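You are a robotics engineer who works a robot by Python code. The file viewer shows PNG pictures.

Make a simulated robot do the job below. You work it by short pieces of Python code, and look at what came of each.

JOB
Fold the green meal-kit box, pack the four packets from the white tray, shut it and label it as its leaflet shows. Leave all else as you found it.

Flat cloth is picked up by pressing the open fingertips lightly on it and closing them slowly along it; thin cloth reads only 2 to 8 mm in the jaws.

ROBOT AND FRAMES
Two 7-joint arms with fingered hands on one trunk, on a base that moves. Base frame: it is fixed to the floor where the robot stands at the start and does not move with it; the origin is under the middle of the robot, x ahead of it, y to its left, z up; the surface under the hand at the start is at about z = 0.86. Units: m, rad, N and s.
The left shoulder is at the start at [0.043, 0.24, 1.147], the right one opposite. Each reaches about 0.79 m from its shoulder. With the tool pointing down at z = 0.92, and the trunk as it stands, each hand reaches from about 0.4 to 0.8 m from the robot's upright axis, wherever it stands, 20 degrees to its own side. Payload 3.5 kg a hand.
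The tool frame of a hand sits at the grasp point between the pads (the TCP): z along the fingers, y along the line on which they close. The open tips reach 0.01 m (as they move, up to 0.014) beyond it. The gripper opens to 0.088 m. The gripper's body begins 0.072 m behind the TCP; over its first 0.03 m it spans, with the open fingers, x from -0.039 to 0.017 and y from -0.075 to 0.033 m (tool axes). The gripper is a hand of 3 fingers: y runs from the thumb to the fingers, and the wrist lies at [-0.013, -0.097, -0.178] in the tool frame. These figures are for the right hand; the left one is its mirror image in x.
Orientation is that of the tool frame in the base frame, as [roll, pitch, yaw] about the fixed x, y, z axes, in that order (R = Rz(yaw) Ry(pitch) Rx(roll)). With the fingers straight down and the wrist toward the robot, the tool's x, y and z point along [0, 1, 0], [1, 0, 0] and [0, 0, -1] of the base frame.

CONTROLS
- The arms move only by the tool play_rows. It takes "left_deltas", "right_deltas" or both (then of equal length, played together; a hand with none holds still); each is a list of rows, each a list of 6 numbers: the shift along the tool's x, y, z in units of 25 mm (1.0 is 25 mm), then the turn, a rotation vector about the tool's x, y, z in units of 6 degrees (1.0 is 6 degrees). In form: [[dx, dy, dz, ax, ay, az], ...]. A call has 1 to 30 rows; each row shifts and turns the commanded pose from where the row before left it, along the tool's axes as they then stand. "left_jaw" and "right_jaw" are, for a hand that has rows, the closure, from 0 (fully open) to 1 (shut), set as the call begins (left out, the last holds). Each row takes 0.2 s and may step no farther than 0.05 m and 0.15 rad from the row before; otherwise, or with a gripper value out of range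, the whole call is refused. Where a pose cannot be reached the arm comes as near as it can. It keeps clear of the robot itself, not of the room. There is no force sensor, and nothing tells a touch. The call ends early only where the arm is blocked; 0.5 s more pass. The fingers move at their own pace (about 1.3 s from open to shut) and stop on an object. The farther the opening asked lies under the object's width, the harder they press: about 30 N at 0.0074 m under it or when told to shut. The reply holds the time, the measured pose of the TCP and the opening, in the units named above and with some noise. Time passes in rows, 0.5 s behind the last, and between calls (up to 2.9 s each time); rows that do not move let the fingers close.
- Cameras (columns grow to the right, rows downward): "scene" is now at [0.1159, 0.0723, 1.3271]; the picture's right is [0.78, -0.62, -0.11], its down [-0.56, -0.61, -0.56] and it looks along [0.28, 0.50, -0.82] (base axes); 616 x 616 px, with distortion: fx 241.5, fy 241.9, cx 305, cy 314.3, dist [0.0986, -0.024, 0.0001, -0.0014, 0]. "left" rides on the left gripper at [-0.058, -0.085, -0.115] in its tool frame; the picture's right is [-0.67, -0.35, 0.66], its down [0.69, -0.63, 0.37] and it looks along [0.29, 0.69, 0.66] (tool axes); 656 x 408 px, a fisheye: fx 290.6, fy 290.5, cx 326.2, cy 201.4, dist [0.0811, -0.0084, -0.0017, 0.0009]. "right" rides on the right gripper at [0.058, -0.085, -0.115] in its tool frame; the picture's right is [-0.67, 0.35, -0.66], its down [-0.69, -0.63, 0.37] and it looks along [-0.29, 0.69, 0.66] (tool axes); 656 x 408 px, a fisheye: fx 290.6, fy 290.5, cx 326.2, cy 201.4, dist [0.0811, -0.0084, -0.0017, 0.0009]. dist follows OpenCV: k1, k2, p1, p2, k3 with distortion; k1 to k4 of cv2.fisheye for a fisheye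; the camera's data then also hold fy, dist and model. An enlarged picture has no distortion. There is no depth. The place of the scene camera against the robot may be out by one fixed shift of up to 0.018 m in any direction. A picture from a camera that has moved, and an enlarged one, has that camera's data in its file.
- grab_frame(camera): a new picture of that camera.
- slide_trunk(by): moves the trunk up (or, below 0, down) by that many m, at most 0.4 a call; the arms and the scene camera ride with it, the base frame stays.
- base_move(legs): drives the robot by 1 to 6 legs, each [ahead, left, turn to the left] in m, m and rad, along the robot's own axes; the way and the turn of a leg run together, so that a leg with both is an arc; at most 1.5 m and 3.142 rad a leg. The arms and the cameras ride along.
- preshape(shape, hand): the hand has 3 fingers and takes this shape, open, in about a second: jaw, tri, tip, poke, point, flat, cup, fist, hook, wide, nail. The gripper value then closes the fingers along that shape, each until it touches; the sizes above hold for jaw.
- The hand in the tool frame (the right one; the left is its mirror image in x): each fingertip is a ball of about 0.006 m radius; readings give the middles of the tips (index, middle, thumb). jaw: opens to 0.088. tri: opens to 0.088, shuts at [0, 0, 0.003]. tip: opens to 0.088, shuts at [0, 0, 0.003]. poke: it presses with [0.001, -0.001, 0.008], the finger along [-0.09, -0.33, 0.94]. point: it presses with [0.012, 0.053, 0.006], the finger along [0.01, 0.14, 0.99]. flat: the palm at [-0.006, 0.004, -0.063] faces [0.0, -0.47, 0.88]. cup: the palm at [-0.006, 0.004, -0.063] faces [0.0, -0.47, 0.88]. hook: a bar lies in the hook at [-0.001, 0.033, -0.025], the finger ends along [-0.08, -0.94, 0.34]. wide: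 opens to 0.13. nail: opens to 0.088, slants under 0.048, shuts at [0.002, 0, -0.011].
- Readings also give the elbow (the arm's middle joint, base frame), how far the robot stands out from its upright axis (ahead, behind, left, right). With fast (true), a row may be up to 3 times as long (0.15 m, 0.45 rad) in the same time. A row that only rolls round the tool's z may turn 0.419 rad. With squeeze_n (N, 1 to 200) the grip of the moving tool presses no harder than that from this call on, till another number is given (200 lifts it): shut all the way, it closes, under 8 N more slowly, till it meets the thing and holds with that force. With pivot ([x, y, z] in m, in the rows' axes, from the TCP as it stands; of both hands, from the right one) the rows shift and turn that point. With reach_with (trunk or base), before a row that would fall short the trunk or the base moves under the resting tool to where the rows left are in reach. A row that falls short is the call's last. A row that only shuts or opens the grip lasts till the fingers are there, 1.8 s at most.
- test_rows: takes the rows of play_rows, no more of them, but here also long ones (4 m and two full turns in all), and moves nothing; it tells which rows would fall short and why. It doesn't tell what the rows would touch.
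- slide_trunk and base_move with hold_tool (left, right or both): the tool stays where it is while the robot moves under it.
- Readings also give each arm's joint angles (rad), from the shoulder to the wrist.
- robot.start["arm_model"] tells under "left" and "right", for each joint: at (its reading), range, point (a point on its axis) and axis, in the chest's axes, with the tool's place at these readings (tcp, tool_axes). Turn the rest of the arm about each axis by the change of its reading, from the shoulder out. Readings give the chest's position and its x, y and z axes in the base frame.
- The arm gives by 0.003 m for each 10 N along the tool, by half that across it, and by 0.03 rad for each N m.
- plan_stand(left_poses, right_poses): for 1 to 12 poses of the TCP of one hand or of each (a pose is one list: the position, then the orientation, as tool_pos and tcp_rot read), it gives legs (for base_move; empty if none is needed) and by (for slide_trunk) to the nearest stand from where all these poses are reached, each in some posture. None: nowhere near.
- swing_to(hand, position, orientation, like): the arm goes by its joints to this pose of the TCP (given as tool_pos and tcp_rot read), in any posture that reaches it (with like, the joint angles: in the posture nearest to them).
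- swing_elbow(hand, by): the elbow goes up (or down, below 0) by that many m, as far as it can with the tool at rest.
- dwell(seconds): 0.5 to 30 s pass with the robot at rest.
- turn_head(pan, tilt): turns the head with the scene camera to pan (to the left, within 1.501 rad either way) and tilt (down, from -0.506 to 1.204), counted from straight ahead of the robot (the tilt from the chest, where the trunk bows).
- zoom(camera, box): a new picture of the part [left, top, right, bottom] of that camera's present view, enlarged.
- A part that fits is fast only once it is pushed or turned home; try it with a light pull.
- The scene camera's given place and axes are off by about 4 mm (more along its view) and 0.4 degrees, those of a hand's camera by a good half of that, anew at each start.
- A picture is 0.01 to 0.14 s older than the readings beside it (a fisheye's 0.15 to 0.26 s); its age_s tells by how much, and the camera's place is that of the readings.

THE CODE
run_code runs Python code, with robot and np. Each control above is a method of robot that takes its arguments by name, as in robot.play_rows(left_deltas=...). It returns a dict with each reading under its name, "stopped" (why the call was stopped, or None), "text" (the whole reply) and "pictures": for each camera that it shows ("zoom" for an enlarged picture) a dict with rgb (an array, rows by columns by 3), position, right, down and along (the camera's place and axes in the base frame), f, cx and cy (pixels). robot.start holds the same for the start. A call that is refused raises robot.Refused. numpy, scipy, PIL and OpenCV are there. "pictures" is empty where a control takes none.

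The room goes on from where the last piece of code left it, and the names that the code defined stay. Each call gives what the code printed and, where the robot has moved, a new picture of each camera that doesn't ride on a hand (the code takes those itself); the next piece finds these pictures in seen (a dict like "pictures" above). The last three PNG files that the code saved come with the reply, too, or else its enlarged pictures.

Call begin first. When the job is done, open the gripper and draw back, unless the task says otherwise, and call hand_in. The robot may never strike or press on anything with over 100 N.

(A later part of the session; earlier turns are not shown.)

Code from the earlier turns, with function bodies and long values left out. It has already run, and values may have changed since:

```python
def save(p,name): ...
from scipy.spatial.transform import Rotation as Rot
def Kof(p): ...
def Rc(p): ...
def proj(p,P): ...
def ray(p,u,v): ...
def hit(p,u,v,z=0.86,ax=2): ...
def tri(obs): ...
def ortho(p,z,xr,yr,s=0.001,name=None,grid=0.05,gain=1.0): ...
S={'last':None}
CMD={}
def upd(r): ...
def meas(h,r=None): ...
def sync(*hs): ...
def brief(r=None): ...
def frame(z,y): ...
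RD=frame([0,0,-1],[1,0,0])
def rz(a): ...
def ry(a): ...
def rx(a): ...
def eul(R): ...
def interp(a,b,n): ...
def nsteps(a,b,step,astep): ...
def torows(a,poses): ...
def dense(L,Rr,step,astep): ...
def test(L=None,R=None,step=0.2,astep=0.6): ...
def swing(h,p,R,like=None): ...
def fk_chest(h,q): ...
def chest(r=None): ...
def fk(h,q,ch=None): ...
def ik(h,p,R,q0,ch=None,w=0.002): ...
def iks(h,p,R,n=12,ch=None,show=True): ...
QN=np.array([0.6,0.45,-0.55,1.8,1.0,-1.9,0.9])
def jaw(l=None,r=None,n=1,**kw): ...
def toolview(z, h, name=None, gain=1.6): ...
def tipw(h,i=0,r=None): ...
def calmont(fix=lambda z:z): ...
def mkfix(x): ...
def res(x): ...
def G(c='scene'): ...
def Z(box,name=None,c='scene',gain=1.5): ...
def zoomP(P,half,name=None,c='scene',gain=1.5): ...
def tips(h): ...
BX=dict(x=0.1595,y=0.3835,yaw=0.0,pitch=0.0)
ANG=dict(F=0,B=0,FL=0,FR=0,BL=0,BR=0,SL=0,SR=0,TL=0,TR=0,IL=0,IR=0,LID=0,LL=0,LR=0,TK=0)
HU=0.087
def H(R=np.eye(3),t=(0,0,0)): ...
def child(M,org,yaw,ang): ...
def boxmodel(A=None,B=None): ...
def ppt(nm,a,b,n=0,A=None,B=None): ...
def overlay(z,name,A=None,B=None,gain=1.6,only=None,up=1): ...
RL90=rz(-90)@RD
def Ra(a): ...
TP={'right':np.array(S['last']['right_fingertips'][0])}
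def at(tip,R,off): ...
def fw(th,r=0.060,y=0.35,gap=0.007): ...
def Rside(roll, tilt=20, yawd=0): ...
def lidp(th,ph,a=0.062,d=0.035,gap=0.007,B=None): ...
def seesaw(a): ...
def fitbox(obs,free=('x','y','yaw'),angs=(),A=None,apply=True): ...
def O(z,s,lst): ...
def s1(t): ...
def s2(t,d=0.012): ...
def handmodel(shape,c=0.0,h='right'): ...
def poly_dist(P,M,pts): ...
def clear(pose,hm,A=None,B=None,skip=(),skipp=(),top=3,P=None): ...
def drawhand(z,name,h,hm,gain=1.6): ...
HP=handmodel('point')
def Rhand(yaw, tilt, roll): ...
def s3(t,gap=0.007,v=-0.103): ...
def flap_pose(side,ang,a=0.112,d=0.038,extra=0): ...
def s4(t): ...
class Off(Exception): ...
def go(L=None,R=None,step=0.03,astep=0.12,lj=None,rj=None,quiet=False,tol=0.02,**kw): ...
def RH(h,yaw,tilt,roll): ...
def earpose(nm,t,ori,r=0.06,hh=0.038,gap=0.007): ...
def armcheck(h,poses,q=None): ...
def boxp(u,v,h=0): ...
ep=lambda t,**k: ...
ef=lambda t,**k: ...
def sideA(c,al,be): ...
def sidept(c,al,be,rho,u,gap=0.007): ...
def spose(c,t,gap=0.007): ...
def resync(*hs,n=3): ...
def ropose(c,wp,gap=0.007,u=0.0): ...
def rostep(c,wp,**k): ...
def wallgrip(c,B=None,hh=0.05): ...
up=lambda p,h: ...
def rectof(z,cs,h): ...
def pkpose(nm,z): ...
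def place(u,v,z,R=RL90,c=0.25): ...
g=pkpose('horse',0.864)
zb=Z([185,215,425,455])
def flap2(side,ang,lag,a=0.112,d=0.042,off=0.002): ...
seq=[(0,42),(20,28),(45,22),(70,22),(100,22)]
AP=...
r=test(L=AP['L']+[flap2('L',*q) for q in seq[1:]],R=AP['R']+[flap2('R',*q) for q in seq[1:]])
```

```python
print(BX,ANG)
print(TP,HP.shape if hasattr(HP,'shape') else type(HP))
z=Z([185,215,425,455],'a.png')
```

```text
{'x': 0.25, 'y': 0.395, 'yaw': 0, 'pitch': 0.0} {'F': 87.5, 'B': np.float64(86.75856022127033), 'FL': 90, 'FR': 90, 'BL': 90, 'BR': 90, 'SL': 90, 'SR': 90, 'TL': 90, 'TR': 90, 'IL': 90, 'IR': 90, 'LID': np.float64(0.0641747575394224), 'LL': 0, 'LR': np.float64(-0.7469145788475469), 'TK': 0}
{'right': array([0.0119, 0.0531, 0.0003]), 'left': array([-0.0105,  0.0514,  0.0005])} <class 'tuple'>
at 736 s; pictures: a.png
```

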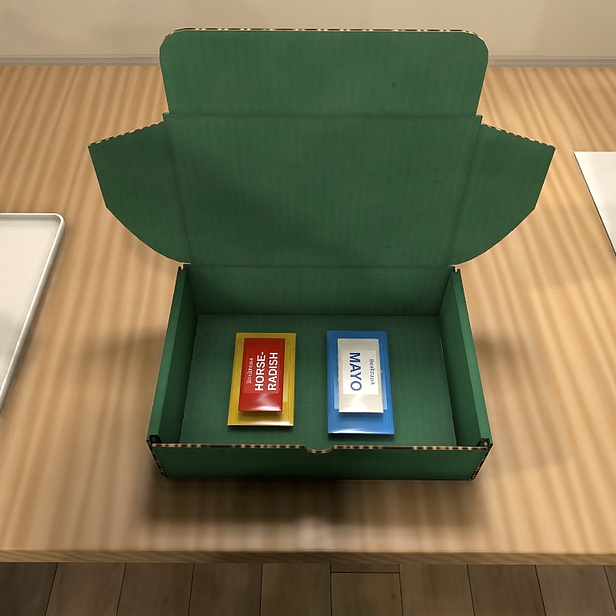

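```python
from scipy.optimize import brentq
def fork(side,ang,c,a=0.118,dT=0.053,extra=0.0,A=None,pen=0.0):
    nm='LR' if side=='R' else 'LL'; s=-1 if side=='R' else 1; h='right' if side=='R' else 'left'
    M=boxmodel({**(A or {}),nm:ang})[nm][0]; C,rad,nms=handmodel('jaw',c,h); nms=np.array(nms)
    n=M[:3,2]; dn=-(boxmodel(A)['LID'][0][:3,0])
    T=np.isin(nms,['Ttip','thumb'])&(C[:,2]>-0.03); F=np.isin(nms,['I','M','Itip','Mtip'])&(C[:,2]>-0.04)
    Rl=lambda lag: Rot.from_rotvec(-dn*np.radians(s*lag)).as_matrix()@frame(dn,n)
    def gap(lag):
        W=(C@Rl(lag).T)@n; return (W[F]-rad[F]).min()-(W[T]+rad[T]).max()-0.002+pen
    lag=brentq(gap,0,85) if gap(0)>0 else 0
    R=Rl(lag+extra); W=C@R.T; k=list(nms).index('Ttip')
    nT=((W@n)[T]+rad[T]).max(); nF=((W@n)[F]-rad[F]).min()
    p0=(M@np.array([dT,-s*a,0,1]))[:3]; ex=M[:3,0]
    p=p0-ex*(W[k]@ex)-n*(nT+nF)/2
    return (p,R),lag
for c in(0.6,0.7,0.75,0.8,0.85,0.9):
    ps,lag=fork('R',0,c); print(c,round(lag,1),np.round(ps[0],3),'yaw',round(np.degrees(np.arctan2(ps[1][1,1],ps[1][0,1])),1))
for c in(0.7,0.8,0.88):
  for ang in(0,20,40,60,80,100):
    ps,lag=fork('R',ang,c); print(c,ang,np.round(ps[0],3),'yaw',round(np.degrees(np.arctan2(ps[1][1,1],ps[1][0,1])),1),clear(ps,handmodel('jaw',c,'right'),{'LR':ang},skipp=('LR',),top=2))
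ps,_=fork('R',0,0.7); armcheck('right',[up(ps,0.06),ps])
ps,_=fork('L',0,0.7); armcheck('left',[up(ps,0.06),ps])
```

```text
0.6 61.6 [0.343 0.241 1.055] yaw 118.4
0.7 54.5 [0.343 0.235 1.055] yaw 125.4
0.75 49.5 [0.344 0.233 1.055] yaw 130.4
0.8 42.9 [0.344 0.23  1.055] yaw 137.0
0.85 33.8 [0.344 0.227 1.055] yaw 146.2
0.9 20.3 [0.345 0.223 1.055] yaw 159.7
0.7 0 [0.343 0.235 1.055] yaw 125.4 [(0.0054, 'LID', 'M'), (0.007, 'TK', 'M')]
0.7 20 [0.331 0.239 1.056] yaw 105.5 [(0.0053, 'LID', 'M'), (0.0054, 'TK', 'M')]
0.7 40 [0.321 0.247 1.056] yaw 85.5 [(0.0036, 'TK', 'M'), (0.0038, 'LID', 'M')]
0.7 60 [0.314 0.258 1.057] yaw 65.5 [(-0.0006, 'LID', 'M'), (0.0008, 'TK', 'M')]
0.7 80 [0.311 0.27  1.057] yaw 45.5 [(-0.0067, 'LID', 'M'), (-0.0033, 'TK', 'M')]
0.7 100 [0.312 0.283 1.057] yaw 25.5 [(-0.0081, 'TK', 'M'), (-0.0079, 'LID', 'M')]
0.8 0 [0.344 0.23  1.055] yaw 137.0 [(0.0138, 'LID', 'M'), (0.0154, 'TK', 'palm')]
0.8 20 [0.329 0.234 1.056] yaw 117.0 [(0.0138, 'LID', 'M'), (0.0148, 'TK', 'palm')]
0.8 40 [0.317 0.242 1.056] yaw 97.0 [(0.0132, 'TK', 'M'), (0.0137, 'LID', 'M')]
0.8 60 [0.309 0.255 1.057] yaw 77.1 [(0.0113, 'TK', 'M'), (0.0117, 'LID', 'M')]
0.8 80 [0.305 0.269 1.057] yaw 57.1 [(0.0061, 'LID', 'M'), (0.0071, 'TK', 'M')]
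0.8 100 [0.306 0.284 1.057] yaw 37.1 [(-0.0016, 'LID', 'M'), (0.0007, 'TK', 'M')]
0.88 0 [0.345 0.225 1.055] yaw 153.6 [(0.0227, 'TK', 'palm'), (0.0253, 'LID', 'M')]
0.88 20 [0.328 0.229 1.056] yaw 133.5 [(0.0219, 'TK', 'palm'), (0.0253, 'LID', 'M')]
0.88 40 [0.315 0.238 1.057] yaw 113.6 [(0.0207, 'TK', 'palm'), (0.0253, 'LID', 'M')]
0.88 60 [0.305 0.251 1.057] yaw 93.6 [(0.019, 'TK', 'palm'), (0.0242, 'LID', 'M')]
0.88 80 [0.3   0.267 1.057] yaw 73.6 [(0.0171, 'TK', 'palm'), (0.0193, 'LID', 'M')]
0.88 100 [0.301 0.284 1.057] yaw 53.6 [(0.0107, 'LID', 'M'), (0.0109, 'TK', 'M')]
[0.343 0.235 1.115] e 0.0093 q [ 1.3   0.69 -0.64  1.09  2.81 -2.47 -0.44] elb [0.16 0.05 1.2 ] wr [0.412 0.164 1.288]
[0.343 0.235 1.055] e 0.0000 q [ 1.21  0.63 -0.62  1.04  2.72 -2.47 -0.53] elb [0.16 0.06 1.17] wr [0.42  0.164 1.229]
[0.343 0.555 1.115] e 0.0072 q [ 1.32  0.64 -0.63  1.05  2.81 -2.5  -0.42] elb [0.16 0.73 1.2 ] wr [0.414 0.626 1.289]
[0.343 0.555 1.055] e 0.0000 q [ 1.22  0.58 -0.59  1.01  2.7  -2.49 -0.52] elb [0.16 0.73 1.17] wr [0.42  0.626 1.229]
at 736 s; pictures: none, as the robot has not moved
```

```python
c0,C0=chest()
for c in(0.6,0.7):
  ps,_=fork('R',0,c)
  for dz,dx in((0,0),(0.08,0),(0,0.06),(0.08,0.06)):
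    for tilt in(0,20):
        R=rx(tilt)@ps[1]
        o=[]
        for hh in(0,0.055):
            q,e=ik('right',ps[0]+[0,0,hh],R,QN,(c0+[dx,0,dz],C0)); o.append('e %.3f q %s'%(e,np.round(q,2)))
        print(c,dz,dx,tilt,*o)
print(S['last']['text'])
```

```text
0.6 0 0 0 e 0.000 q [ 1.12  0.54 -0.38  1.11  2.61 -2.59 -0.29] e 0.000 q [ 1.23  0.61 -0.45  1.1   2.77 -2.61 -0.2 ]
0.6 0 0 20 e 0.000 q [ 1.01  0.49 -0.14  1.06  2.69 -2.58 -0.44] e 0.000 q [ 1.09  0.56 -0.18  1.08  2.81 -2.58 -0.34]
0.6 0.08 0 0 e 0.000 q [ 0.98  0.41 -0.24  1.04  2.34 -2.58 -0.46] e 0.000 q [ 1.07  0.5  -0.34  1.1   2.54 -2.59 -0.34]
0.6 0.08 0 20 e 0.000 q [ 0.92  0.37 -0.03  0.95  2.46 -2.6  -0.63] e 0.000 q [ 0.97  0.46 -0.11  1.04  2.63 -2.58 -0.5 ]
0.6 0 0.06 0 e 0.000 q [ 0.96  0.66 -0.4   1.49  2.65 -2.45 -0.19] e 0.000 q [ 1.09  0.72 -0.44  1.48  2.79 -2.47 -0.1 ]
0.6 0 0.06 20 e 0.000 q [ 0.81  0.57 -0.15  1.45  2.71 -2.44 -0.36] e 0.000 q [ 0.91  0.64 -0.17  1.47  2.81 -2.42 -0.27]
0.6 0.08 0.06 0 e 0.000 q [ 0.81  0.54 -0.34  1.43  2.44 -2.45 -0.34] e 0.000 q [ 0.91  0.62 -0.39  1.48  2.59 -2.45 -0.23]
0.6 0.08 0.06 20 e 0.000 q [ 0.7   0.46 -0.11  1.36  2.55 -2.47 -0.53] e 0.000 q [ 0.78  0.54 -0.14  1.43  2.66 -2.45 -0.41]
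0.7 0 0 0 e 0.000 q [ 1.16  0.56 -0.46  1.04  2.73 -2.66 -0.36] e 0.008 q [ 1.29  0.69 -0.64  1.08  2.81 -2.48 -0.44]
0.7 0 0 20 e 0.000 q [ 1.05  0.52 -0.22  0.99  2.81 -2.66 -0.51] e 0.013 q [ 1.11  0.62 -0.31  1.1   2.81 -2.48 -0.53]
0.7 0.08 0 0 e 0.000 q [ 1.03  0.42 -0.3   0.97  2.45 -2.67 -0.52] e 0.000 q [ 1.12  0.52 -0.42  1.03  2.65 -2.66 -0.41]
0.7 0.08 0 20 e 0.000 q [ 0.97  0.4  -0.09  0.88  2.57 -2.69 -0.69] e 0.000 q [ 1.02  0.49 -0.19  0.97  2.75 -2.67 -0.56]
0.7 0 0.06 0 e 0.000 q [ 1.01  0.68 -0.46  1.44  2.75 -2.52 -0.26] e 0.006 q [ 1.2   0.86 -0.7   1.46  2.81 -2.24 -0.43]
0.7 0 0.06 20 e 0.000 q [ 0.86  0.61 -0.22  1.4   2.81 -2.49 -0.44] e 0.011 q [ 0.96  0.76 -0.35  1.47  2.81 -2.24 -0.53]
0.7 0.08 0.06 0 e 0.000 q [ 0.85  0.56 -0.4   1.38  2.54 -2.52 -0.4 ] e 0.000 q [ 0.95  0.64 -0.44  1.43  2.69 -2.52 -0.3 ]
0.7 0.08 0.06 20 e 0.000 q [ 0.74  0.49 -0.17  1.31  2.65 -2.54 -0.59] e 0.000 q [ 0.81  0.57 -0.2   1.38  2.77 -2.51 -0.47]
t: 736.4
left_tool_pos: [0.1874, 0.673, 1.0406]
left_tcp_rot: [-3.137, 0.004, 0.006]
left_width: 0.0446
left_shape: jaw
left_fingertips: [[-0.0043, 0.028, 0.0039], [0.009, 0.0283, 0.0021], [-0.0008, -0.0287, 0.0032]]
left_joint angles: [0.627, 1.508, -0.56, 2.059, 2.463, -1.372, -0.602]
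left_elbow: [-0.0368, 0.9282, 1.2241]
right_tool_pos: [0.1344, 0.0401, 1.0592]
right_tcp_rot: [3.139, 0.002, -3.13]
right_width: 0.0439
right_shape: jaw
right_fingertips: [[0.0044, 0.0281, 0.0034], [-0.0093, 0.028, 0.0031], [-0.0001, -0.0282, 0.0029]]
right_joint angles: [-0.241, 1.59, 0.311, 2.026, 2.693, -1.6, -0.782]
right_elbow: [-0.1302, -0.1402, 1.238]
left joints allow a turn about the tool's z of: [0.873, -1.222]
right joints allow a turn about the tool's z of: [1.396, -0.349]
trunk travel left (down, up): [-0.304, 0.151]
robot x, y, heading: [-0.1669, 0.4035, 0.006]
stands out: [0.429, 0.249, 0.593, 0.604]
chest position: [-0.177, 0.4006, 1.2285]
chest axes: [[0.998, 0.0076, -0.0634], [-0.0076, 1.0, 0.0002], [0.0634, 0.0003, 0.998]]
head pan, tilt: [-0.002, 0.799]
at 736 s; pictures: none, as the robot has not moved
```

```python
r=upd(robot.slide_trunk(by=0.08)); resync('left','right'); brief()
st={s:fork(s,0,0.7)[0] for s in 'LR'}
def fork_at(side,ang,c,lag):
    # pose of the fork for closure c, but turned to the given lag about the TCP
    ps,l0=fork(side,ang,c); s=-1 if side=='R' else 1
    dn=-(boxmodel()['LID'][0][:3,0])
    return ps[0],Rot.from_rotvec(-dn*np.radians(s*(lag-l0))).as_matrix()@ps[1]
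for s,h in(('L','left'),('R','right')):
    for c in(0.3,0.4,0.5):
        print(s,c,[clear(up(st[s],hh),handmodel('jaw',c,h),top=2) for hh in(0,0.02,0.04,0.06)])
AP={s:[up((st[s][0]+[-0.06,sg*0.05,0],rz(-sg*-25)@st[s][1]),0.055),up(st[s],0.055),st[s]] for s,sg in(('L',1),('R',-1))}
for s,h in(('L','left'),('R','right')):
    print([round(np.degrees(np.arctan2(p[1][1,1],p[1][0,1]))) for p in AP[s]])
    pa=[CMD[h]]+AP[s]
    print(min(clear(q,handmodel('jaw',0.35,h),top=1)[0] for i in range(2) for q in interp(pa[i],pa[i+1],10)))
test(AP['L'],AP['R'])
```

```text
l [0.1887 0.6739 1.1192] err [1.6 0.1 0. ] aerr 0.000 w 0.0446 z [-0.  0. -1.] y [ 0.01 -1.   -0.  ] elb [-0.04  0.92  1.29] q [ 0.61  1.42 -0.56  2.    2.44 -1.45 -0.56]
r [0.1339 0.0409 1.1398] err [0.  0.1 0. ] aerr 0.000 w 0.0439 z [-0.  0. -1.] y [-0.01  1.    0.  ] elb [-0.13 -0.14  1.31] q [-0.08  1.56  0.13  1.99  2.68 -1.64 -0.74]
L 0.3 [[(0.0069, 'TK', 'M'), (0.0079, 'LID', 'M')], [(0.0078, 'TK', 'M'), (0.0088, 'LL', 'Ttip')], [(0.0087, 'TK', 'M'), (0.0131, 'LL', 'Mtip')], [(0.0129, 'TK', 'M'), (0.0152, 'LID', 'Mtip')]]
L 0.4 [[(0.0069, 'TK', 'M'), (0.0073, 'LL', 'thumb')], [(0.0063, 'LL', 'Ttip'), (0.0078, 'TK', 'M')], [(0.0087, 'TK', 'M'), (0.0104, 'LL', 'Mtip')], [(0.0125, 'TK', 'M'), (0.0134, 'LID', 'Mtip')]]
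L 0.5 [[(0.005, 'LL', 'Ttip'), (0.0069, 'LID', 'M')], [(0.0039, 'LL', 'Ttip'), (0.0078, 'TK', 'M')], [(0.0077, 'LL', 'Mtip'), (0.0087, 'TK', 'M')], [(0.0121, 'TK', 'M'), (0.0127, 'LID', 'Mtip')]]
R 0.3 [[(0.0069, 'TK', 'M'), (0.0079, 'LID', 'M')], [(0.0078, 'TK', 'M'), (0.008, 'LR', 'Ttip')], [(0.0087, 'TK', 'M'), (0.0131, 'LR', 'Mtip')], [(0.0129, 'TK', 'M'), (0.0152, 'LID', 'Mtip')]]
R 0.4 [[(0.0065, 'LR', 'thumb'), (0.0069, 'TK', 'M')], [(0.0054, 'LR', 'Ttip'), (0.0078, 'TK', 'M')], [(0.0087, 'TK', 'M'), (0.0105, 'LR', 'Mtip')], [(0.0125, 'TK', 'M'), (0.0134, 'LID', 'Mtip')]]
R 0.5 [[(0.0042, 'LR', 'Ttip'), (0.0069, 'LID', 'M')], [(0.0031, 'LR', 'Ttip'), (0.0078, 'TK', 'M')], [(0.0078, 'LR', 'Mtip'), (0.0087, 'TK', 'M')], [(0.0121, 'TK', 'M'), (0.0127, 'LID', 'Mtip')]]
[-100, -125, -125]
(0.0113, 'TK', 'M')
[100, 125, 125]
(0.0113, 'TK', 'M')
every row is in reach
left fingertips at the last pose, as now bent (base frame): [[0.324, 0.534, 1.053], [0.336, 0.526, 1.053], [0.362, 0.578, 1.052]]
right fingertips at the last pose, as now bent (base frame): [[0.324, 0.255, 1.054], [0.335, 0.263, 1.054], [0.36, 0.213, 1.053]]
at 739 s; pictures: scene
```

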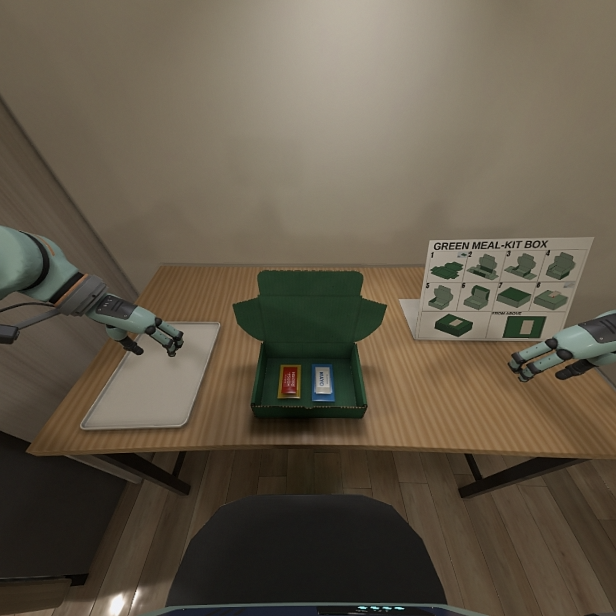

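```python
zl=Z([415,275,585,345],'leaf.png',gain=1.3)
go(AP['L'][:2],AP['R'][:2],lj=0.3,rj=0.3)
z=Z([205,240,415,450]); overlay(z,'a.png',only=('LID','LL','LR','TK','F'),up=1.5)
```

```text
l [0.3442 0.5569 1.1114] err [0.7 2.3 1.5] aerr 0.004 w 0.0627 z [-0.05 -0.   -1.  ] y [-0.58 -0.81  0.03] elb [0.15 0.73 1.27] q [ 1.27  0.62 -0.92  0.91  2.72 -2.21 -0.83]
r [0.3431 0.2362 1.1107] err [-0.4  0.8  0.8] aerr 0.005 w 0.0613 z [-0.05 -0.   -1.  ] y [-0.58  0.81  0.03] elb [0.15 0.06 1.26] q [ 1.21  0.64 -0.81  0.96  2.69 -2.28 -0.76]
at 742 s; pictures: scene, leaf.png, a.png
```

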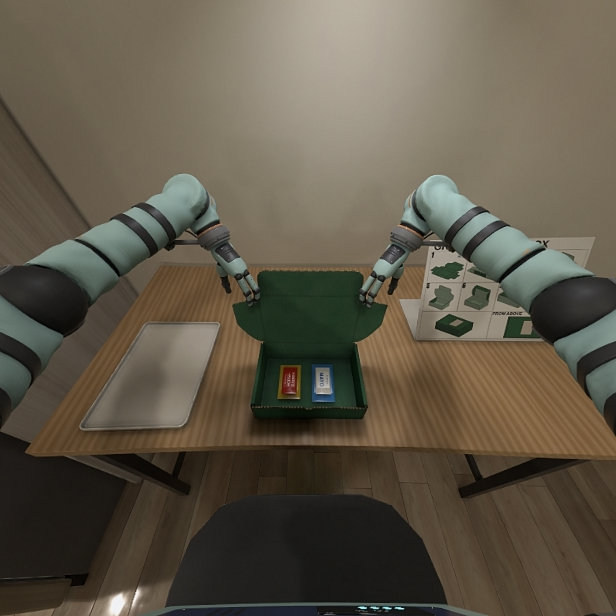

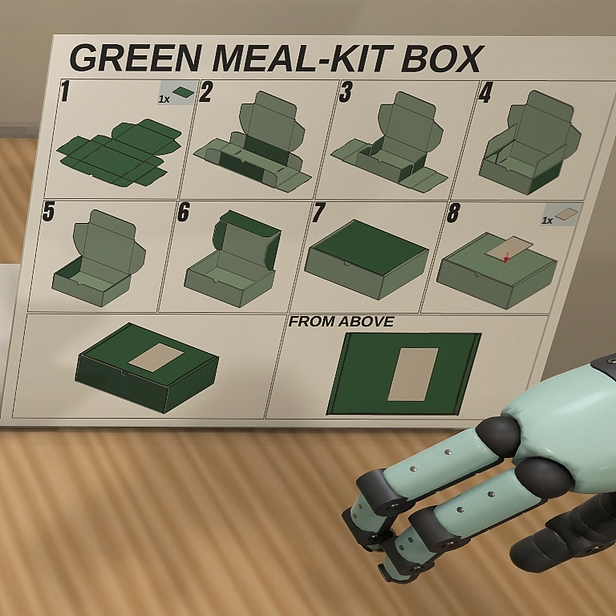

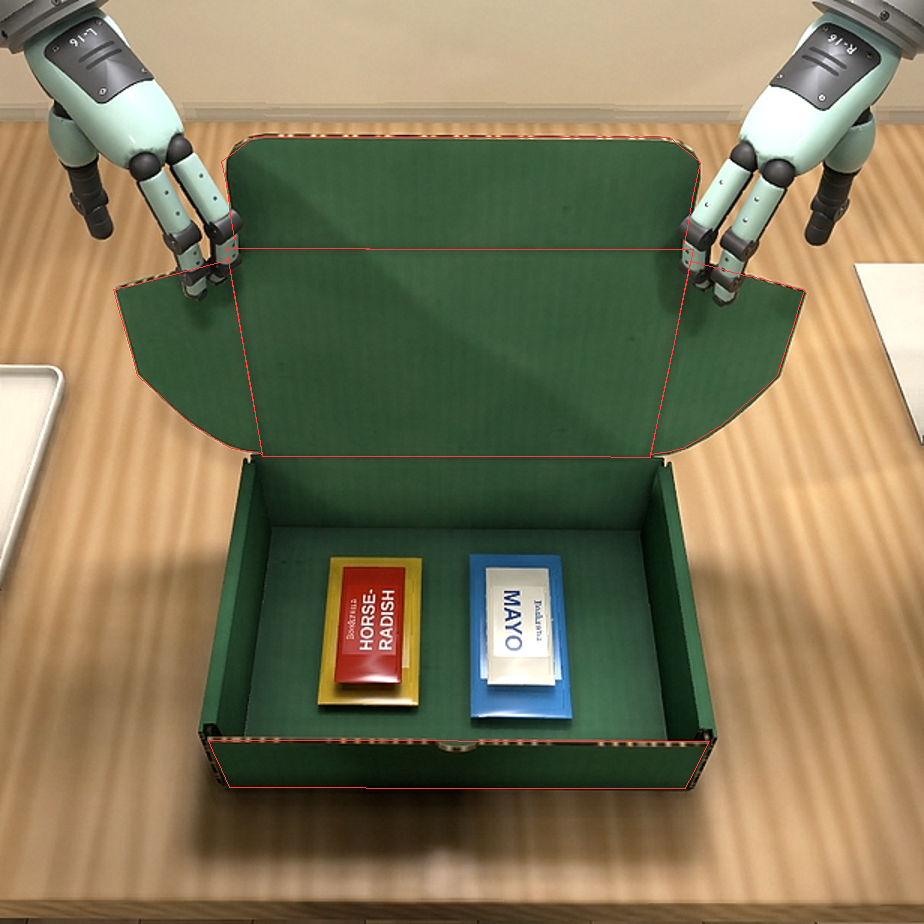

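```python
go([st['L']],[st['R']],step=0.015)
jaw(l=0.7,r=0.7,n=2)
z=Z([205,240,415,450]); overlay(z,'a.png',only=('LID','LL','LR','TK','F'),up=1.2)
go([fork('L',a,0.7)[0] for a in(9,18,27,35)],[fork('R',a,0.7)[0] for a in(9,18,27,35)],step=0.01,astep=0.09)
z=Z([205,240,415,450]); overlay(z,'b.png',A={'LL':35,'LR':35},only=('LID','LL','LR','TK','F'),up=1.5)
```

```text
l [0.3444 0.5553 1.0569] err [0.9 0.7 2. ] aerr 0.005 w 0.0627 z [-0.05 -0.   -1.  ] y [-0.58 -0.81  0.04] elb [0.15 0.72 1.24] q [ 1.19  0.56 -0.89  0.86  2.59 -2.14 -0.95]
r [0.3466 0.2343 1.0566] err [ 3.1 -1.1  1.7] aerr 0.005 w 0.0613 z [-0.05 -0.   -1.  ] y [-0.58  0.81  0.03] elb [0.15 0.08 1.24] q [ 1.14  0.57 -0.78  0.87  2.55 -2.23 -0.9 ]
l [0.3243 0.5449 1.0568] err [ 1.3 -0.5  0.7] aerr 0.003 w 0.0269 z [-0.05 -0.   -1.  ] y [-0.01 -1.    0.  ] elb [0.1  0.8  1.22] q [ 0.99  0.79 -0.84  1.4   2.22 -1.55 -0.49]
r [0.3252 0.2449 1.0571] err [2.2 0.3 1. ] aerr 0.006 w 0.0203 z [-0.05  0.   -1.  ] y [-0.01  1.    0.  ] elb [0.1 0.  1.2] q [ 0.91  0.78 -0.7   1.41  2.18 -1.66 -0.46]
at 748 s; pictures: scene, a.png, b.png
```

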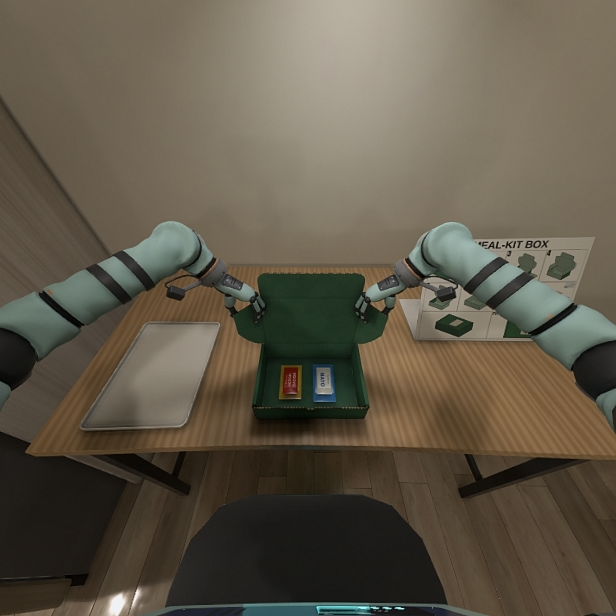

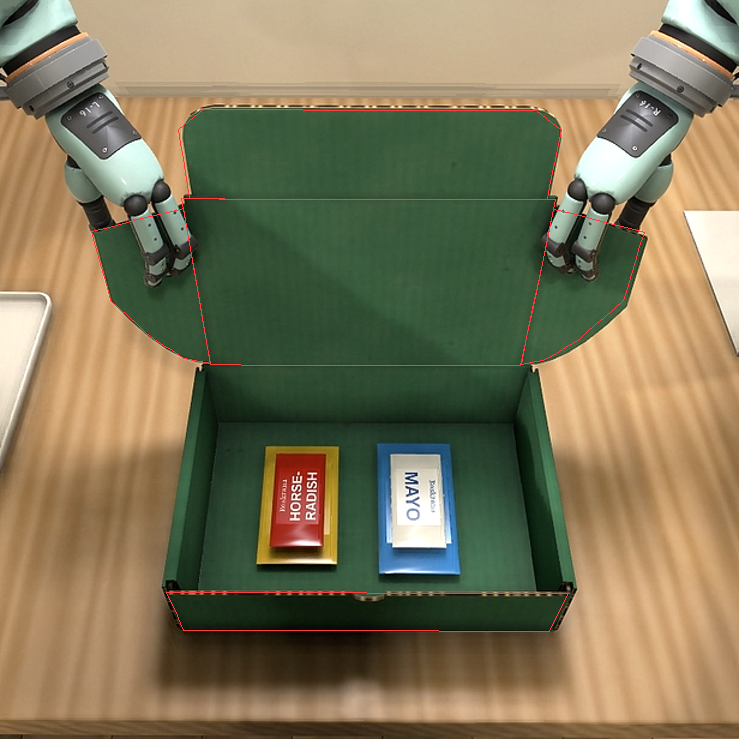

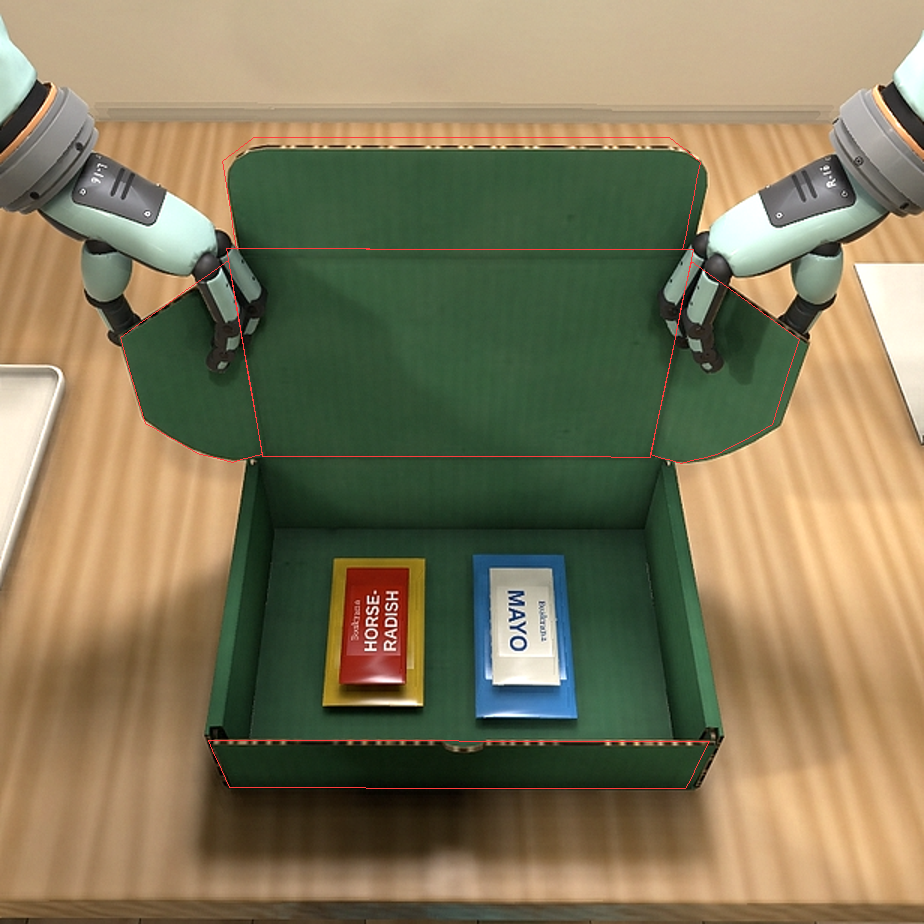

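```python
print(S['last']['left_fingertips'],S['last']['right_fingertips'])
BX['y']=0.394
FK=lambda L,c:([fork('L',a,c)[0] for a in L],[fork('R',a,c)[0] for a in L])
go(*FK((47,54,60),0.8),step=0.012,astep=0.09,lj=0.8,rj=0.8)
go(*FK((77,82),0.88),step=0.012,astep=0.09,lj=0.88,rj=0.88)
z=Z([205,240,415,450]); overlay(z,'b.png',A={'LL':82,'LR':82},only=('LID','LL','LR','TK','F'),up=1.5)
print(S['last']['left_fingertips'],S['last']['right_fingertips'])
```

```text
[[-0.0052, 0.0194, 0.0041], [0.0099, 0.0186, 0.0029], [0.0011, -0.0214, 0.0022]] [[0.0058, 0.0139, 0.0028], [-0.0091, 0.0168, 0.0032], [-0.0025, -0.0193, 0.0034]]
l [0.3104 0.5348 1.06  ] err [1.6 0.4 3.1] aerr 0.008 w 0.0164 z [-0.05 -0.   -1.  ] y [ 0.22 -0.98 -0.01] elb [0.09 0.82 1.23] q [ 0.96  0.87 -0.88  1.6   2.02 -1.34 -0.22]
r [0.3093 0.2549 1.0588] err [0.5 1.3 1.9] aerr 0.008 w 0.0181 z [-0.05 -0.   -1.  ] y [ 0.22  0.98 -0.01] elb [ 0.08 -0.02  1.2 ] q [ 0.85  0.84 -0.71  1.61  2.   -1.48 -0.19]
l [0.3024 0.5182 1.0596] err [ 2.5 -1.8  2.2] aerr 0.005 w 0.0099 z [-0.05  0.   -1.  ] y [ 0.32 -0.95 -0.02] elb [0.09 0.82 1.23] q [ 0.96  0.87 -0.91  1.68  1.9  -1.27 -0.06]
r [0.2998 0.2685 1.0593] err [-0.1  0.5  1.9] aerr 0.005 w 0.0099 z [-0.05 -0.   -1.  ] y [ 0.31  0.95 -0.02] elb [ 0.08 -0.02  1.2 ] q [ 0.83  0.83 -0.71  1.7   1.87 -1.44 -0.03]
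[[-0.0035, 0.0029, -0.0004], [0.0088, 0.01, 0.0013], [0.0004, -0.0073, 0.0001]] [[0.0047, 0.004, 0.0016], [-0.0094, 0.01, 0.0018], [0.0007, -0.007, 0.0009]]
at 751 s; pictures: scene, b.png
```

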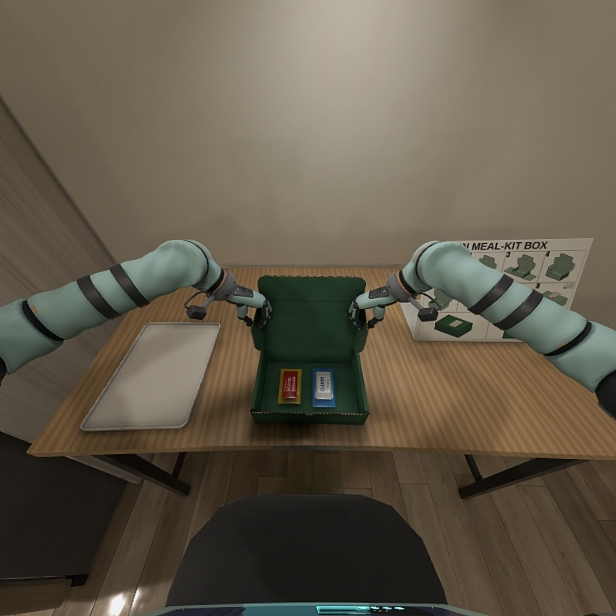

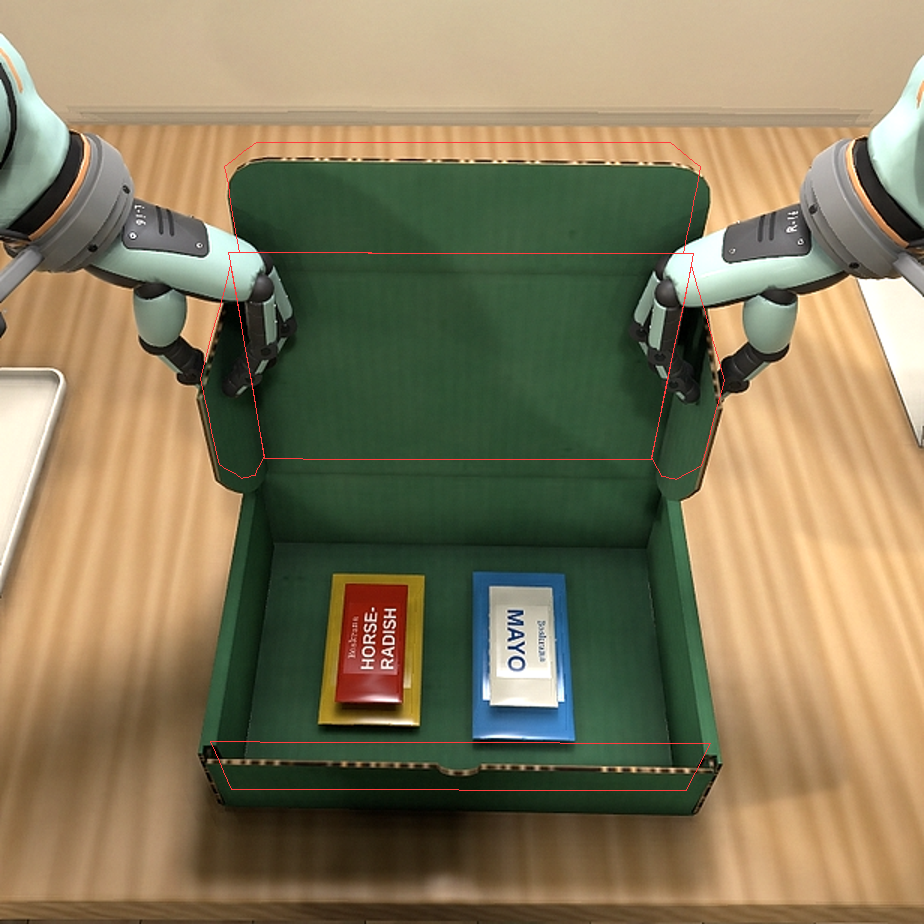

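```python
obs=O(z,1.5,[('F',0.074,-0.130,208,763),('F',0.074,0.130,716,771),('F',0,-0.130,227,805),('F',0,0.130,696,814),('base',HU,0.126,273,542),('base',HU,-0.126,648,547),('TK',0.069,0.1,257,159),('TK',0.069,-0.1,680,166),('LL',0.065,-0.073,217,479),('LR',0.065,0.073,700,487),('LL',0.065,-0.14,199,396),('LR',0.065,0.14,722,405)])
A_,B_=fitbox(obs,free=('x','y','yaw','z','pitch'),angs=('LL','LR','LID'),A={'LL':80,'LR':80},apply=False)
overlay(z,'b.png',A=A_,B=B_,up=1.5)
```

```text
{'x': 0.2369, 'y': 0.3926, 'yaw': -0.7358, 'z': 0.8641, 'pitch': 0.0333} {'LL': 80.8, 'LR': 86.6, 'LID': 0.8} res mm [-0.2 -1.1  0.3 -1.   1.4  1.3 -3.   0.5  0.3 -0.1  0.4 -0.   0.1 -0.4
  1.1 -1.8  0.3  1.3 -0.2  0.9 -0.5  0.6  0.2 -0.2]
at 751 s; pictures: b.png
```

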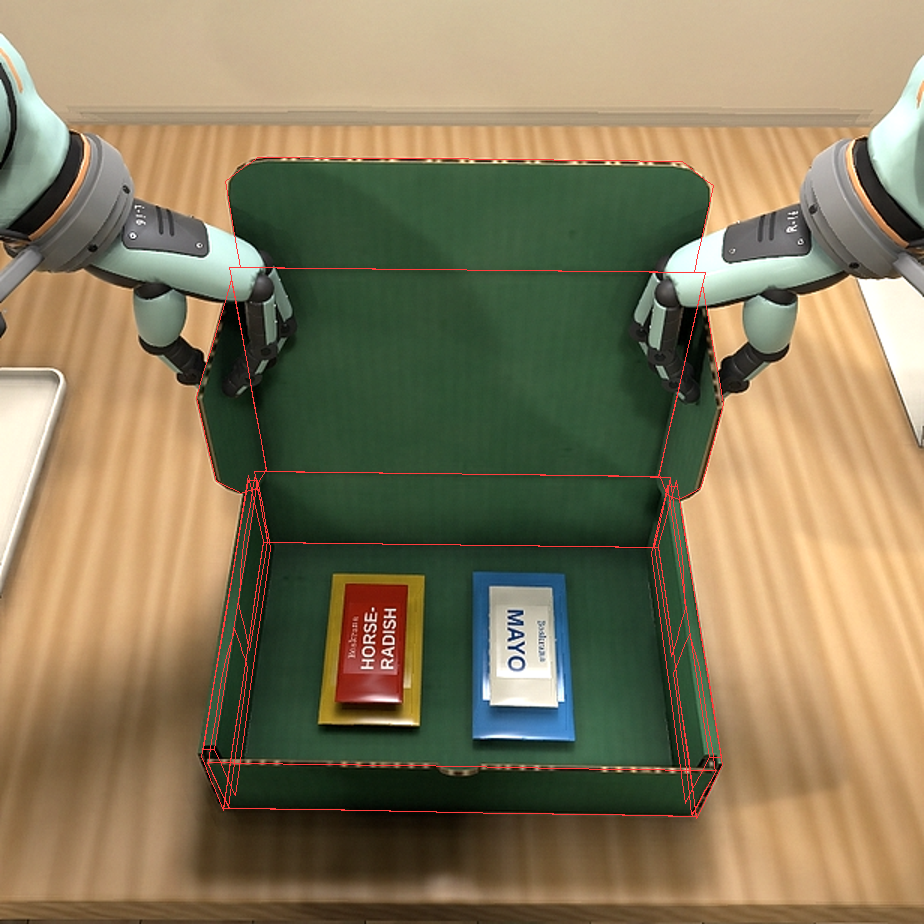

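```python
BX.update(x=B_['x'],y=B_['y'],yaw=B_['yaw']); ANG.update(LL=A_['LL'],LR=A_['LR'],LID=A_['LID'])
def about(pose,p0,ax,deg):
    Q=Rot.from_rotvec(np.array(ax)/np.linalg.norm(ax)*np.radians(deg)).as_matrix(); return p0+Q@(pose[0]-p0),Q@pose[1]
axu=boxmodel()['LID'][0][:3,0]
Ls=[about(CMD['left'],ppt('LL',0,-0.118),axu,19*k/4) for k in range(1,5)]
Rs=[about(CMD['right'],ppt('LR',0,0.118),axu,-15*k/4) for k in range(1,5)]
print(np.round(Ls[-1][0],4),np.round(Rs[-1][0],4))
print(clear(Ls[-1],handmodel('jaw',0.9,'left'),skipp=('LL',)),clear(Rs[-1],handmodel('jaw',0.9,'right'),skipp=('LR',)))
go(Ls,Rs,step=0.01,astep=0.09)
z=Z([205,240,415,450]); overlay(z,'b.png',A={'LL':100,'LR':100},only=('LID','LL','LR','TK','F'),up=1.5)
```

```text
[0.2998 0.5083 1.0574] [0.3008 0.2763 1.0573]
[(-0.0017, 'TK', 'M'), (-0.0015, 'LID', 'M'), (0.1097, 'IL', 'Mtip')] [(-0.0043, 'TK', 'M'), (-0.0039, 'LID', 'M'), (0.1099, 'IR', 'Mtip')]
l [0.2993 0.5078 1.0578] err [-0.5 -0.5  0.4] aerr 0.006 w 0.0102 z [-0.05 -0.01 -1.  ] y [ 0.61 -0.79 -0.02] elb [0.08 0.82 1.23] q [ 0.97  0.9  -0.96  1.82  1.58 -1.19  0.45]
r [0.3033 0.2766 1.0579] err [2.5 0.3 0.6] aerr 0.003 w 0.0083 z [-0.05  0.   -1.  ] y [ 0.55  0.84 -0.03] elb [ 0.08 -0.02  1.2 ] q [ 0.82  0.85 -0.74  1.8   1.65 -1.36  0.31]
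at 753 s; pictures: scene, b.png
```

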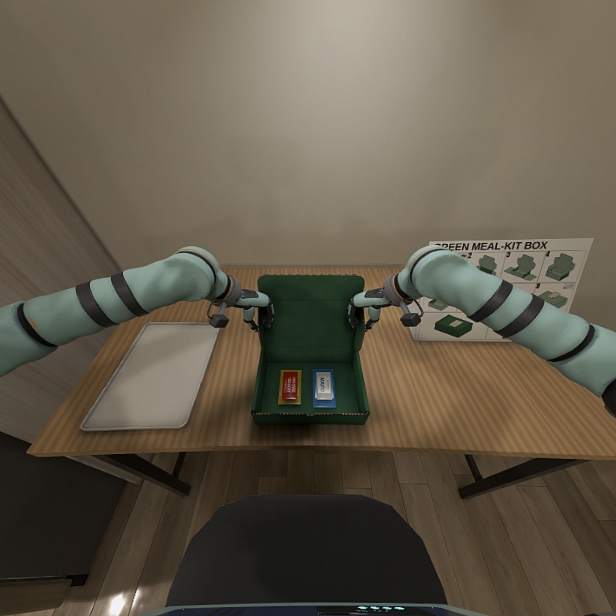

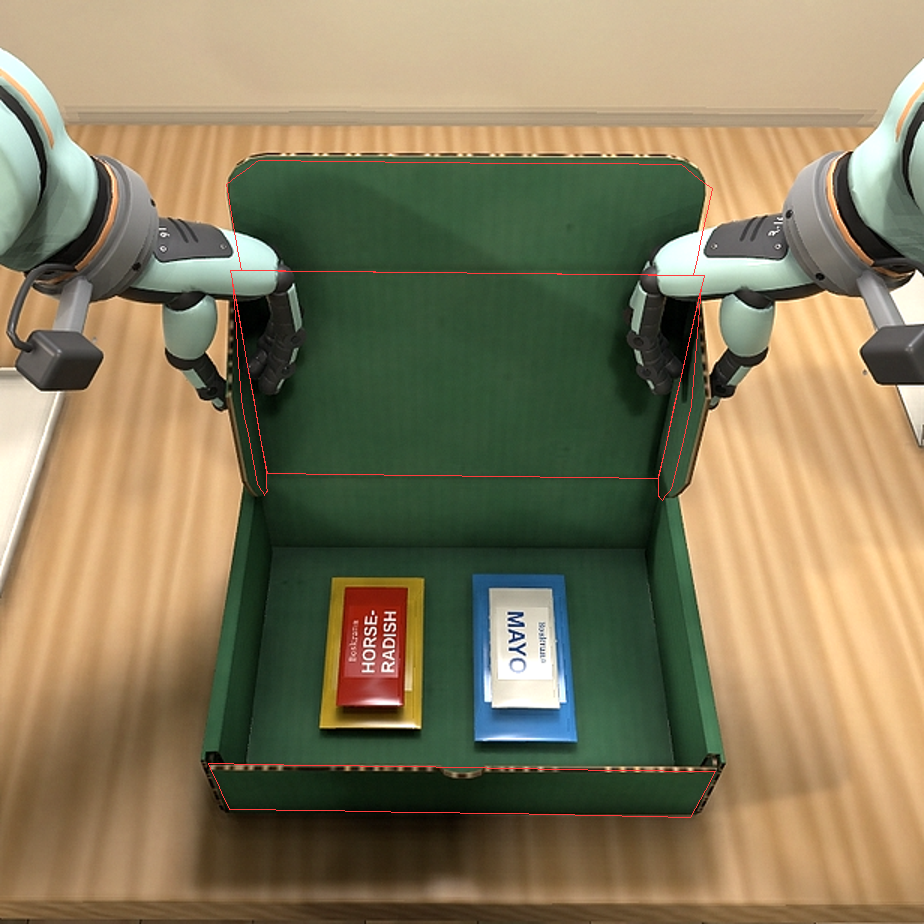

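```python
Ls=[about(CMD['left'],ppt('LL',0,-0.118),axu,-33*k/5) for k in range(1,6)]
Rs=[about(CMD['right'],ppt('LR',0,0.118),axu,33*k/5) for k in range(1,6)]
go(Ls,Rs,step=0.01,astep=0.12)
jaw(l=0.5,r=0.5,n=3)
z=Z([205,240,415,450]); overlay(z,'a.png',A={'LL':60,'LR':60},only=('LID','LL','LR','TK','F'),up=1.5)
print(tips('left'),tips('right'))
```

```text
l [0.3031 0.5269 1.0583] err [ 0.6 -1.4  1.1] aerr 0.003 w 0.0116 z [-0.05  0.   -1.  ] y [ 0.07 -1.   -0.01] elb [0.09 0.81 1.23] q [ 0.98  0.84 -0.9   1.56  2.12 -1.4  -0.36]
r [0.3017 0.2584 1.0593] err [-0.1  0.2  2. ] aerr 0.007 w 0.0101 z [-0.05  0.   -1.  ] y [0.01 1.   0.  ] elb [ 0.09 -0.    1.2 ] q [ 0.87  0.81 -0.71  1.54  2.13 -1.6  -0.37]
[[0.3004, 0.5003, 1.0553], [0.3141, 0.5009, 1.0543], [0.3011, 0.5568, 1.0564]] [[0.2964, 0.2859, 1.0558], [0.3107, 0.286, 1.0551], [0.3017, 0.2295, 1.0569]]
at 756 s; pictures: scene, a.png
```

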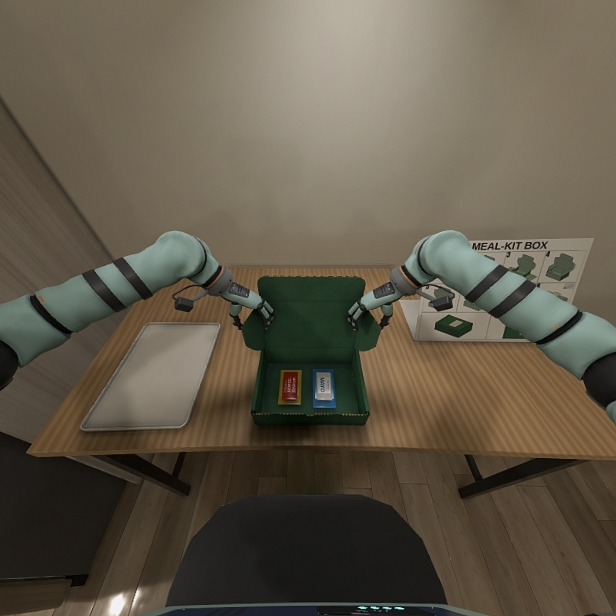

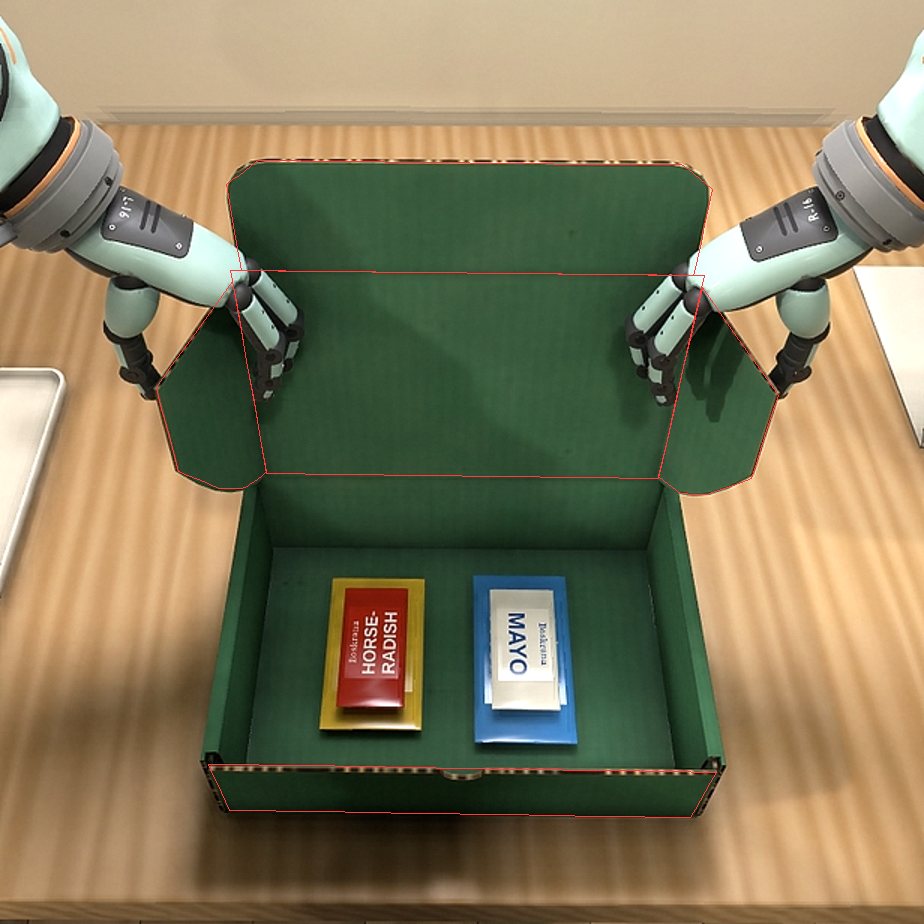

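```python
ANG.update(LL=60,LR=60)
go([up(CMD['left'],0.06),(CMD['left'][0]+[-0.04,0.09,0.07],CMD['left'][1])],[up(CMD['right'],0.06),(CMD['right'][0]+[-0.04,-0.08,0.09],CMD['right'][1])],step=0.025)
z=Z([205,240,415,450]); overlay(z,'a.png',up=1.5)
hmL=handmodel('point',0,'left'); hmR=handmodel('point',0,'right')
for yaw,tilt,roll in[(20,0,-90),(20,0,90),(20,0,-60),(20,0,60),(20,-10,-70),(30,-10,-60),(30,0,-45),(40,0,-45),(10,0,-70)]:
    R=RH('left',yaw,tilt,roll); o=[]
    for tau in(0,30,60,80,103):
        best=None
        for a in np.arange(0.165,0.1,-0.003):
            ps=at(ppt('LID',a,0.0,0.007,{'LID':3}),R,TP['left']); c=clear(ps,hmL,{'LID':3,'TK':tau},skipp=('LID',),top=1)[0]
            if c[0]>(0.004 if tau else 0): best=round(a,3); break
        o.append(best)
    q,e=ik('left',*ps,QN)
    print(yaw,tilt,roll,o,c,'y',np.round(R[:,1],2),'e %.3f'%e,np.round(q,2),np.round(fk('left',q)[2][[3,5]],2).tolist())
```

```text
l [0.2625 0.6187 1.1296] err [0.  0.4 2.4] aerr 0.000 w 0.0438 z [-0.06  0.   -1.  ] y [ 0.08 -1.   -0.01] elb [0.04 0.88 1.28] q [ 0.94  1.17 -0.78  1.76  2.38 -1.52 -0.36]
r [0.2617 0.1764 1.1486] err [-0.1 -1.8  1.3] aerr 0.008 w 0.0437 z [-0.05 -0.01 -1.  ] y [ 0.    1.   -0.01] elb [ 0.04 -0.08  1.27] q [ 0.87  1.13 -0.61  1.74  2.44 -1.72 -0.31]
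20 0 -90 [np.float64(0.165), np.float64(0.15), np.float64(0.144), None, None] (-0.0036, 'LL', 'wrist') y [-0.35 -0.94  0.  ] e 0.000 [ 0.51  0.67 -0.88  1.69 -0.28  0.18 -0.58] [[0.01, 0.8, 1.1], [0.21, 0.59, 1.06]]
20 0 90 [np.float64(0.165), np.float64(0.156), np.float64(0.156), np.float64(0.156), np.float64(0.135)] (0.0053, 'TK', 'thumb') y [0.35 0.94 0.  ] e 0.032 [ 0.04 -0.35 -0.66  1.59 -1.23 -1.04  2.95] [[-0.12, 0.52, 1.03], [0.1, 0.34, 1.08]]
20 0 -60 [None, None, None, None, None] (-0.0203, 'SL', 'cam') y [-0.31 -0.81  0.5 ] e 0.000 [ 0.36  0.44 -0.71  1.42 -0.16  0.63 -0.72] [[-0.03, 0.74, 1.05], [0.2, 0.59, 0.99]]
20 0 60 [np.float64(0.165), np.float64(0.159), np.float64(0.159), np.float64(0.156), np.float64(0.15)] (0.0069, 'TK', 'I') y [0.31 0.81 0.5 ] e 0.027 [ 0.13 -0.22 -0.71  1.45 -1.56 -1.07  2.95] [[-0.1, 0.55, 1.02], [0.11, 0.36, 1.02]]
20 -10 -70 [None, None, None, None, None] (-0.0093, 'SL', 'cam') y [-0.39 -0.86  0.34] e 0.000 [ 0.39  0.43 -0.72  1.36 -0.22  0.75 -0.95] [[-0.02, 0.74, 1.06], [0.21, 0.59, 0.98]]
30 -10 -60 [None, None, None, None, None] (-0.0192, 'LL', 'wrist') y [-0.52 -0.7   0.49] e 0.000 [ 0.53  0.4  -0.82  1.08 -0.25  1.14 -0.89] [[0.02, 0.72, 1.07], [0.25, 0.6, 0.95]]
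30 0 -45 [None, None, None, None, None] (-0.011, 'IL', 'cam') y [-0.36 -0.61  0.71] e 0.000 [ 0.46  0.39 -0.78  1.16 -0.16  1.   -0.62] [[0.0, 0.72, 1.06], [0.23, 0.59, 0.95]]
40 0 -45 [None, None, None, None, None] (-0.0207, 'LL', 'wrist') y [-0.46 -0.54  0.71] e 0.000 [ 0.61  0.4  -0.91  0.96 -0.22  1.24 -0.56] [[0.04, 0.72, 1.09], [0.27, 0.6, 0.95]]
10 0 -70 [np.float64(0.165), np.float64(0.159), np.float64(0.159), np.float64(0.15), np.float64(0.126)] (0.0062, 'TK', 'M') y [-0.18 -0.92  0.34] e 0.000 [ 1.15  0.74 -1.89  1.72 -0.97 -1.27  1.68] [[0.12, 0.77, 1.23], [0.17, 0.57, 1.03]]
at 758 s; pictures: scene, a.png
```

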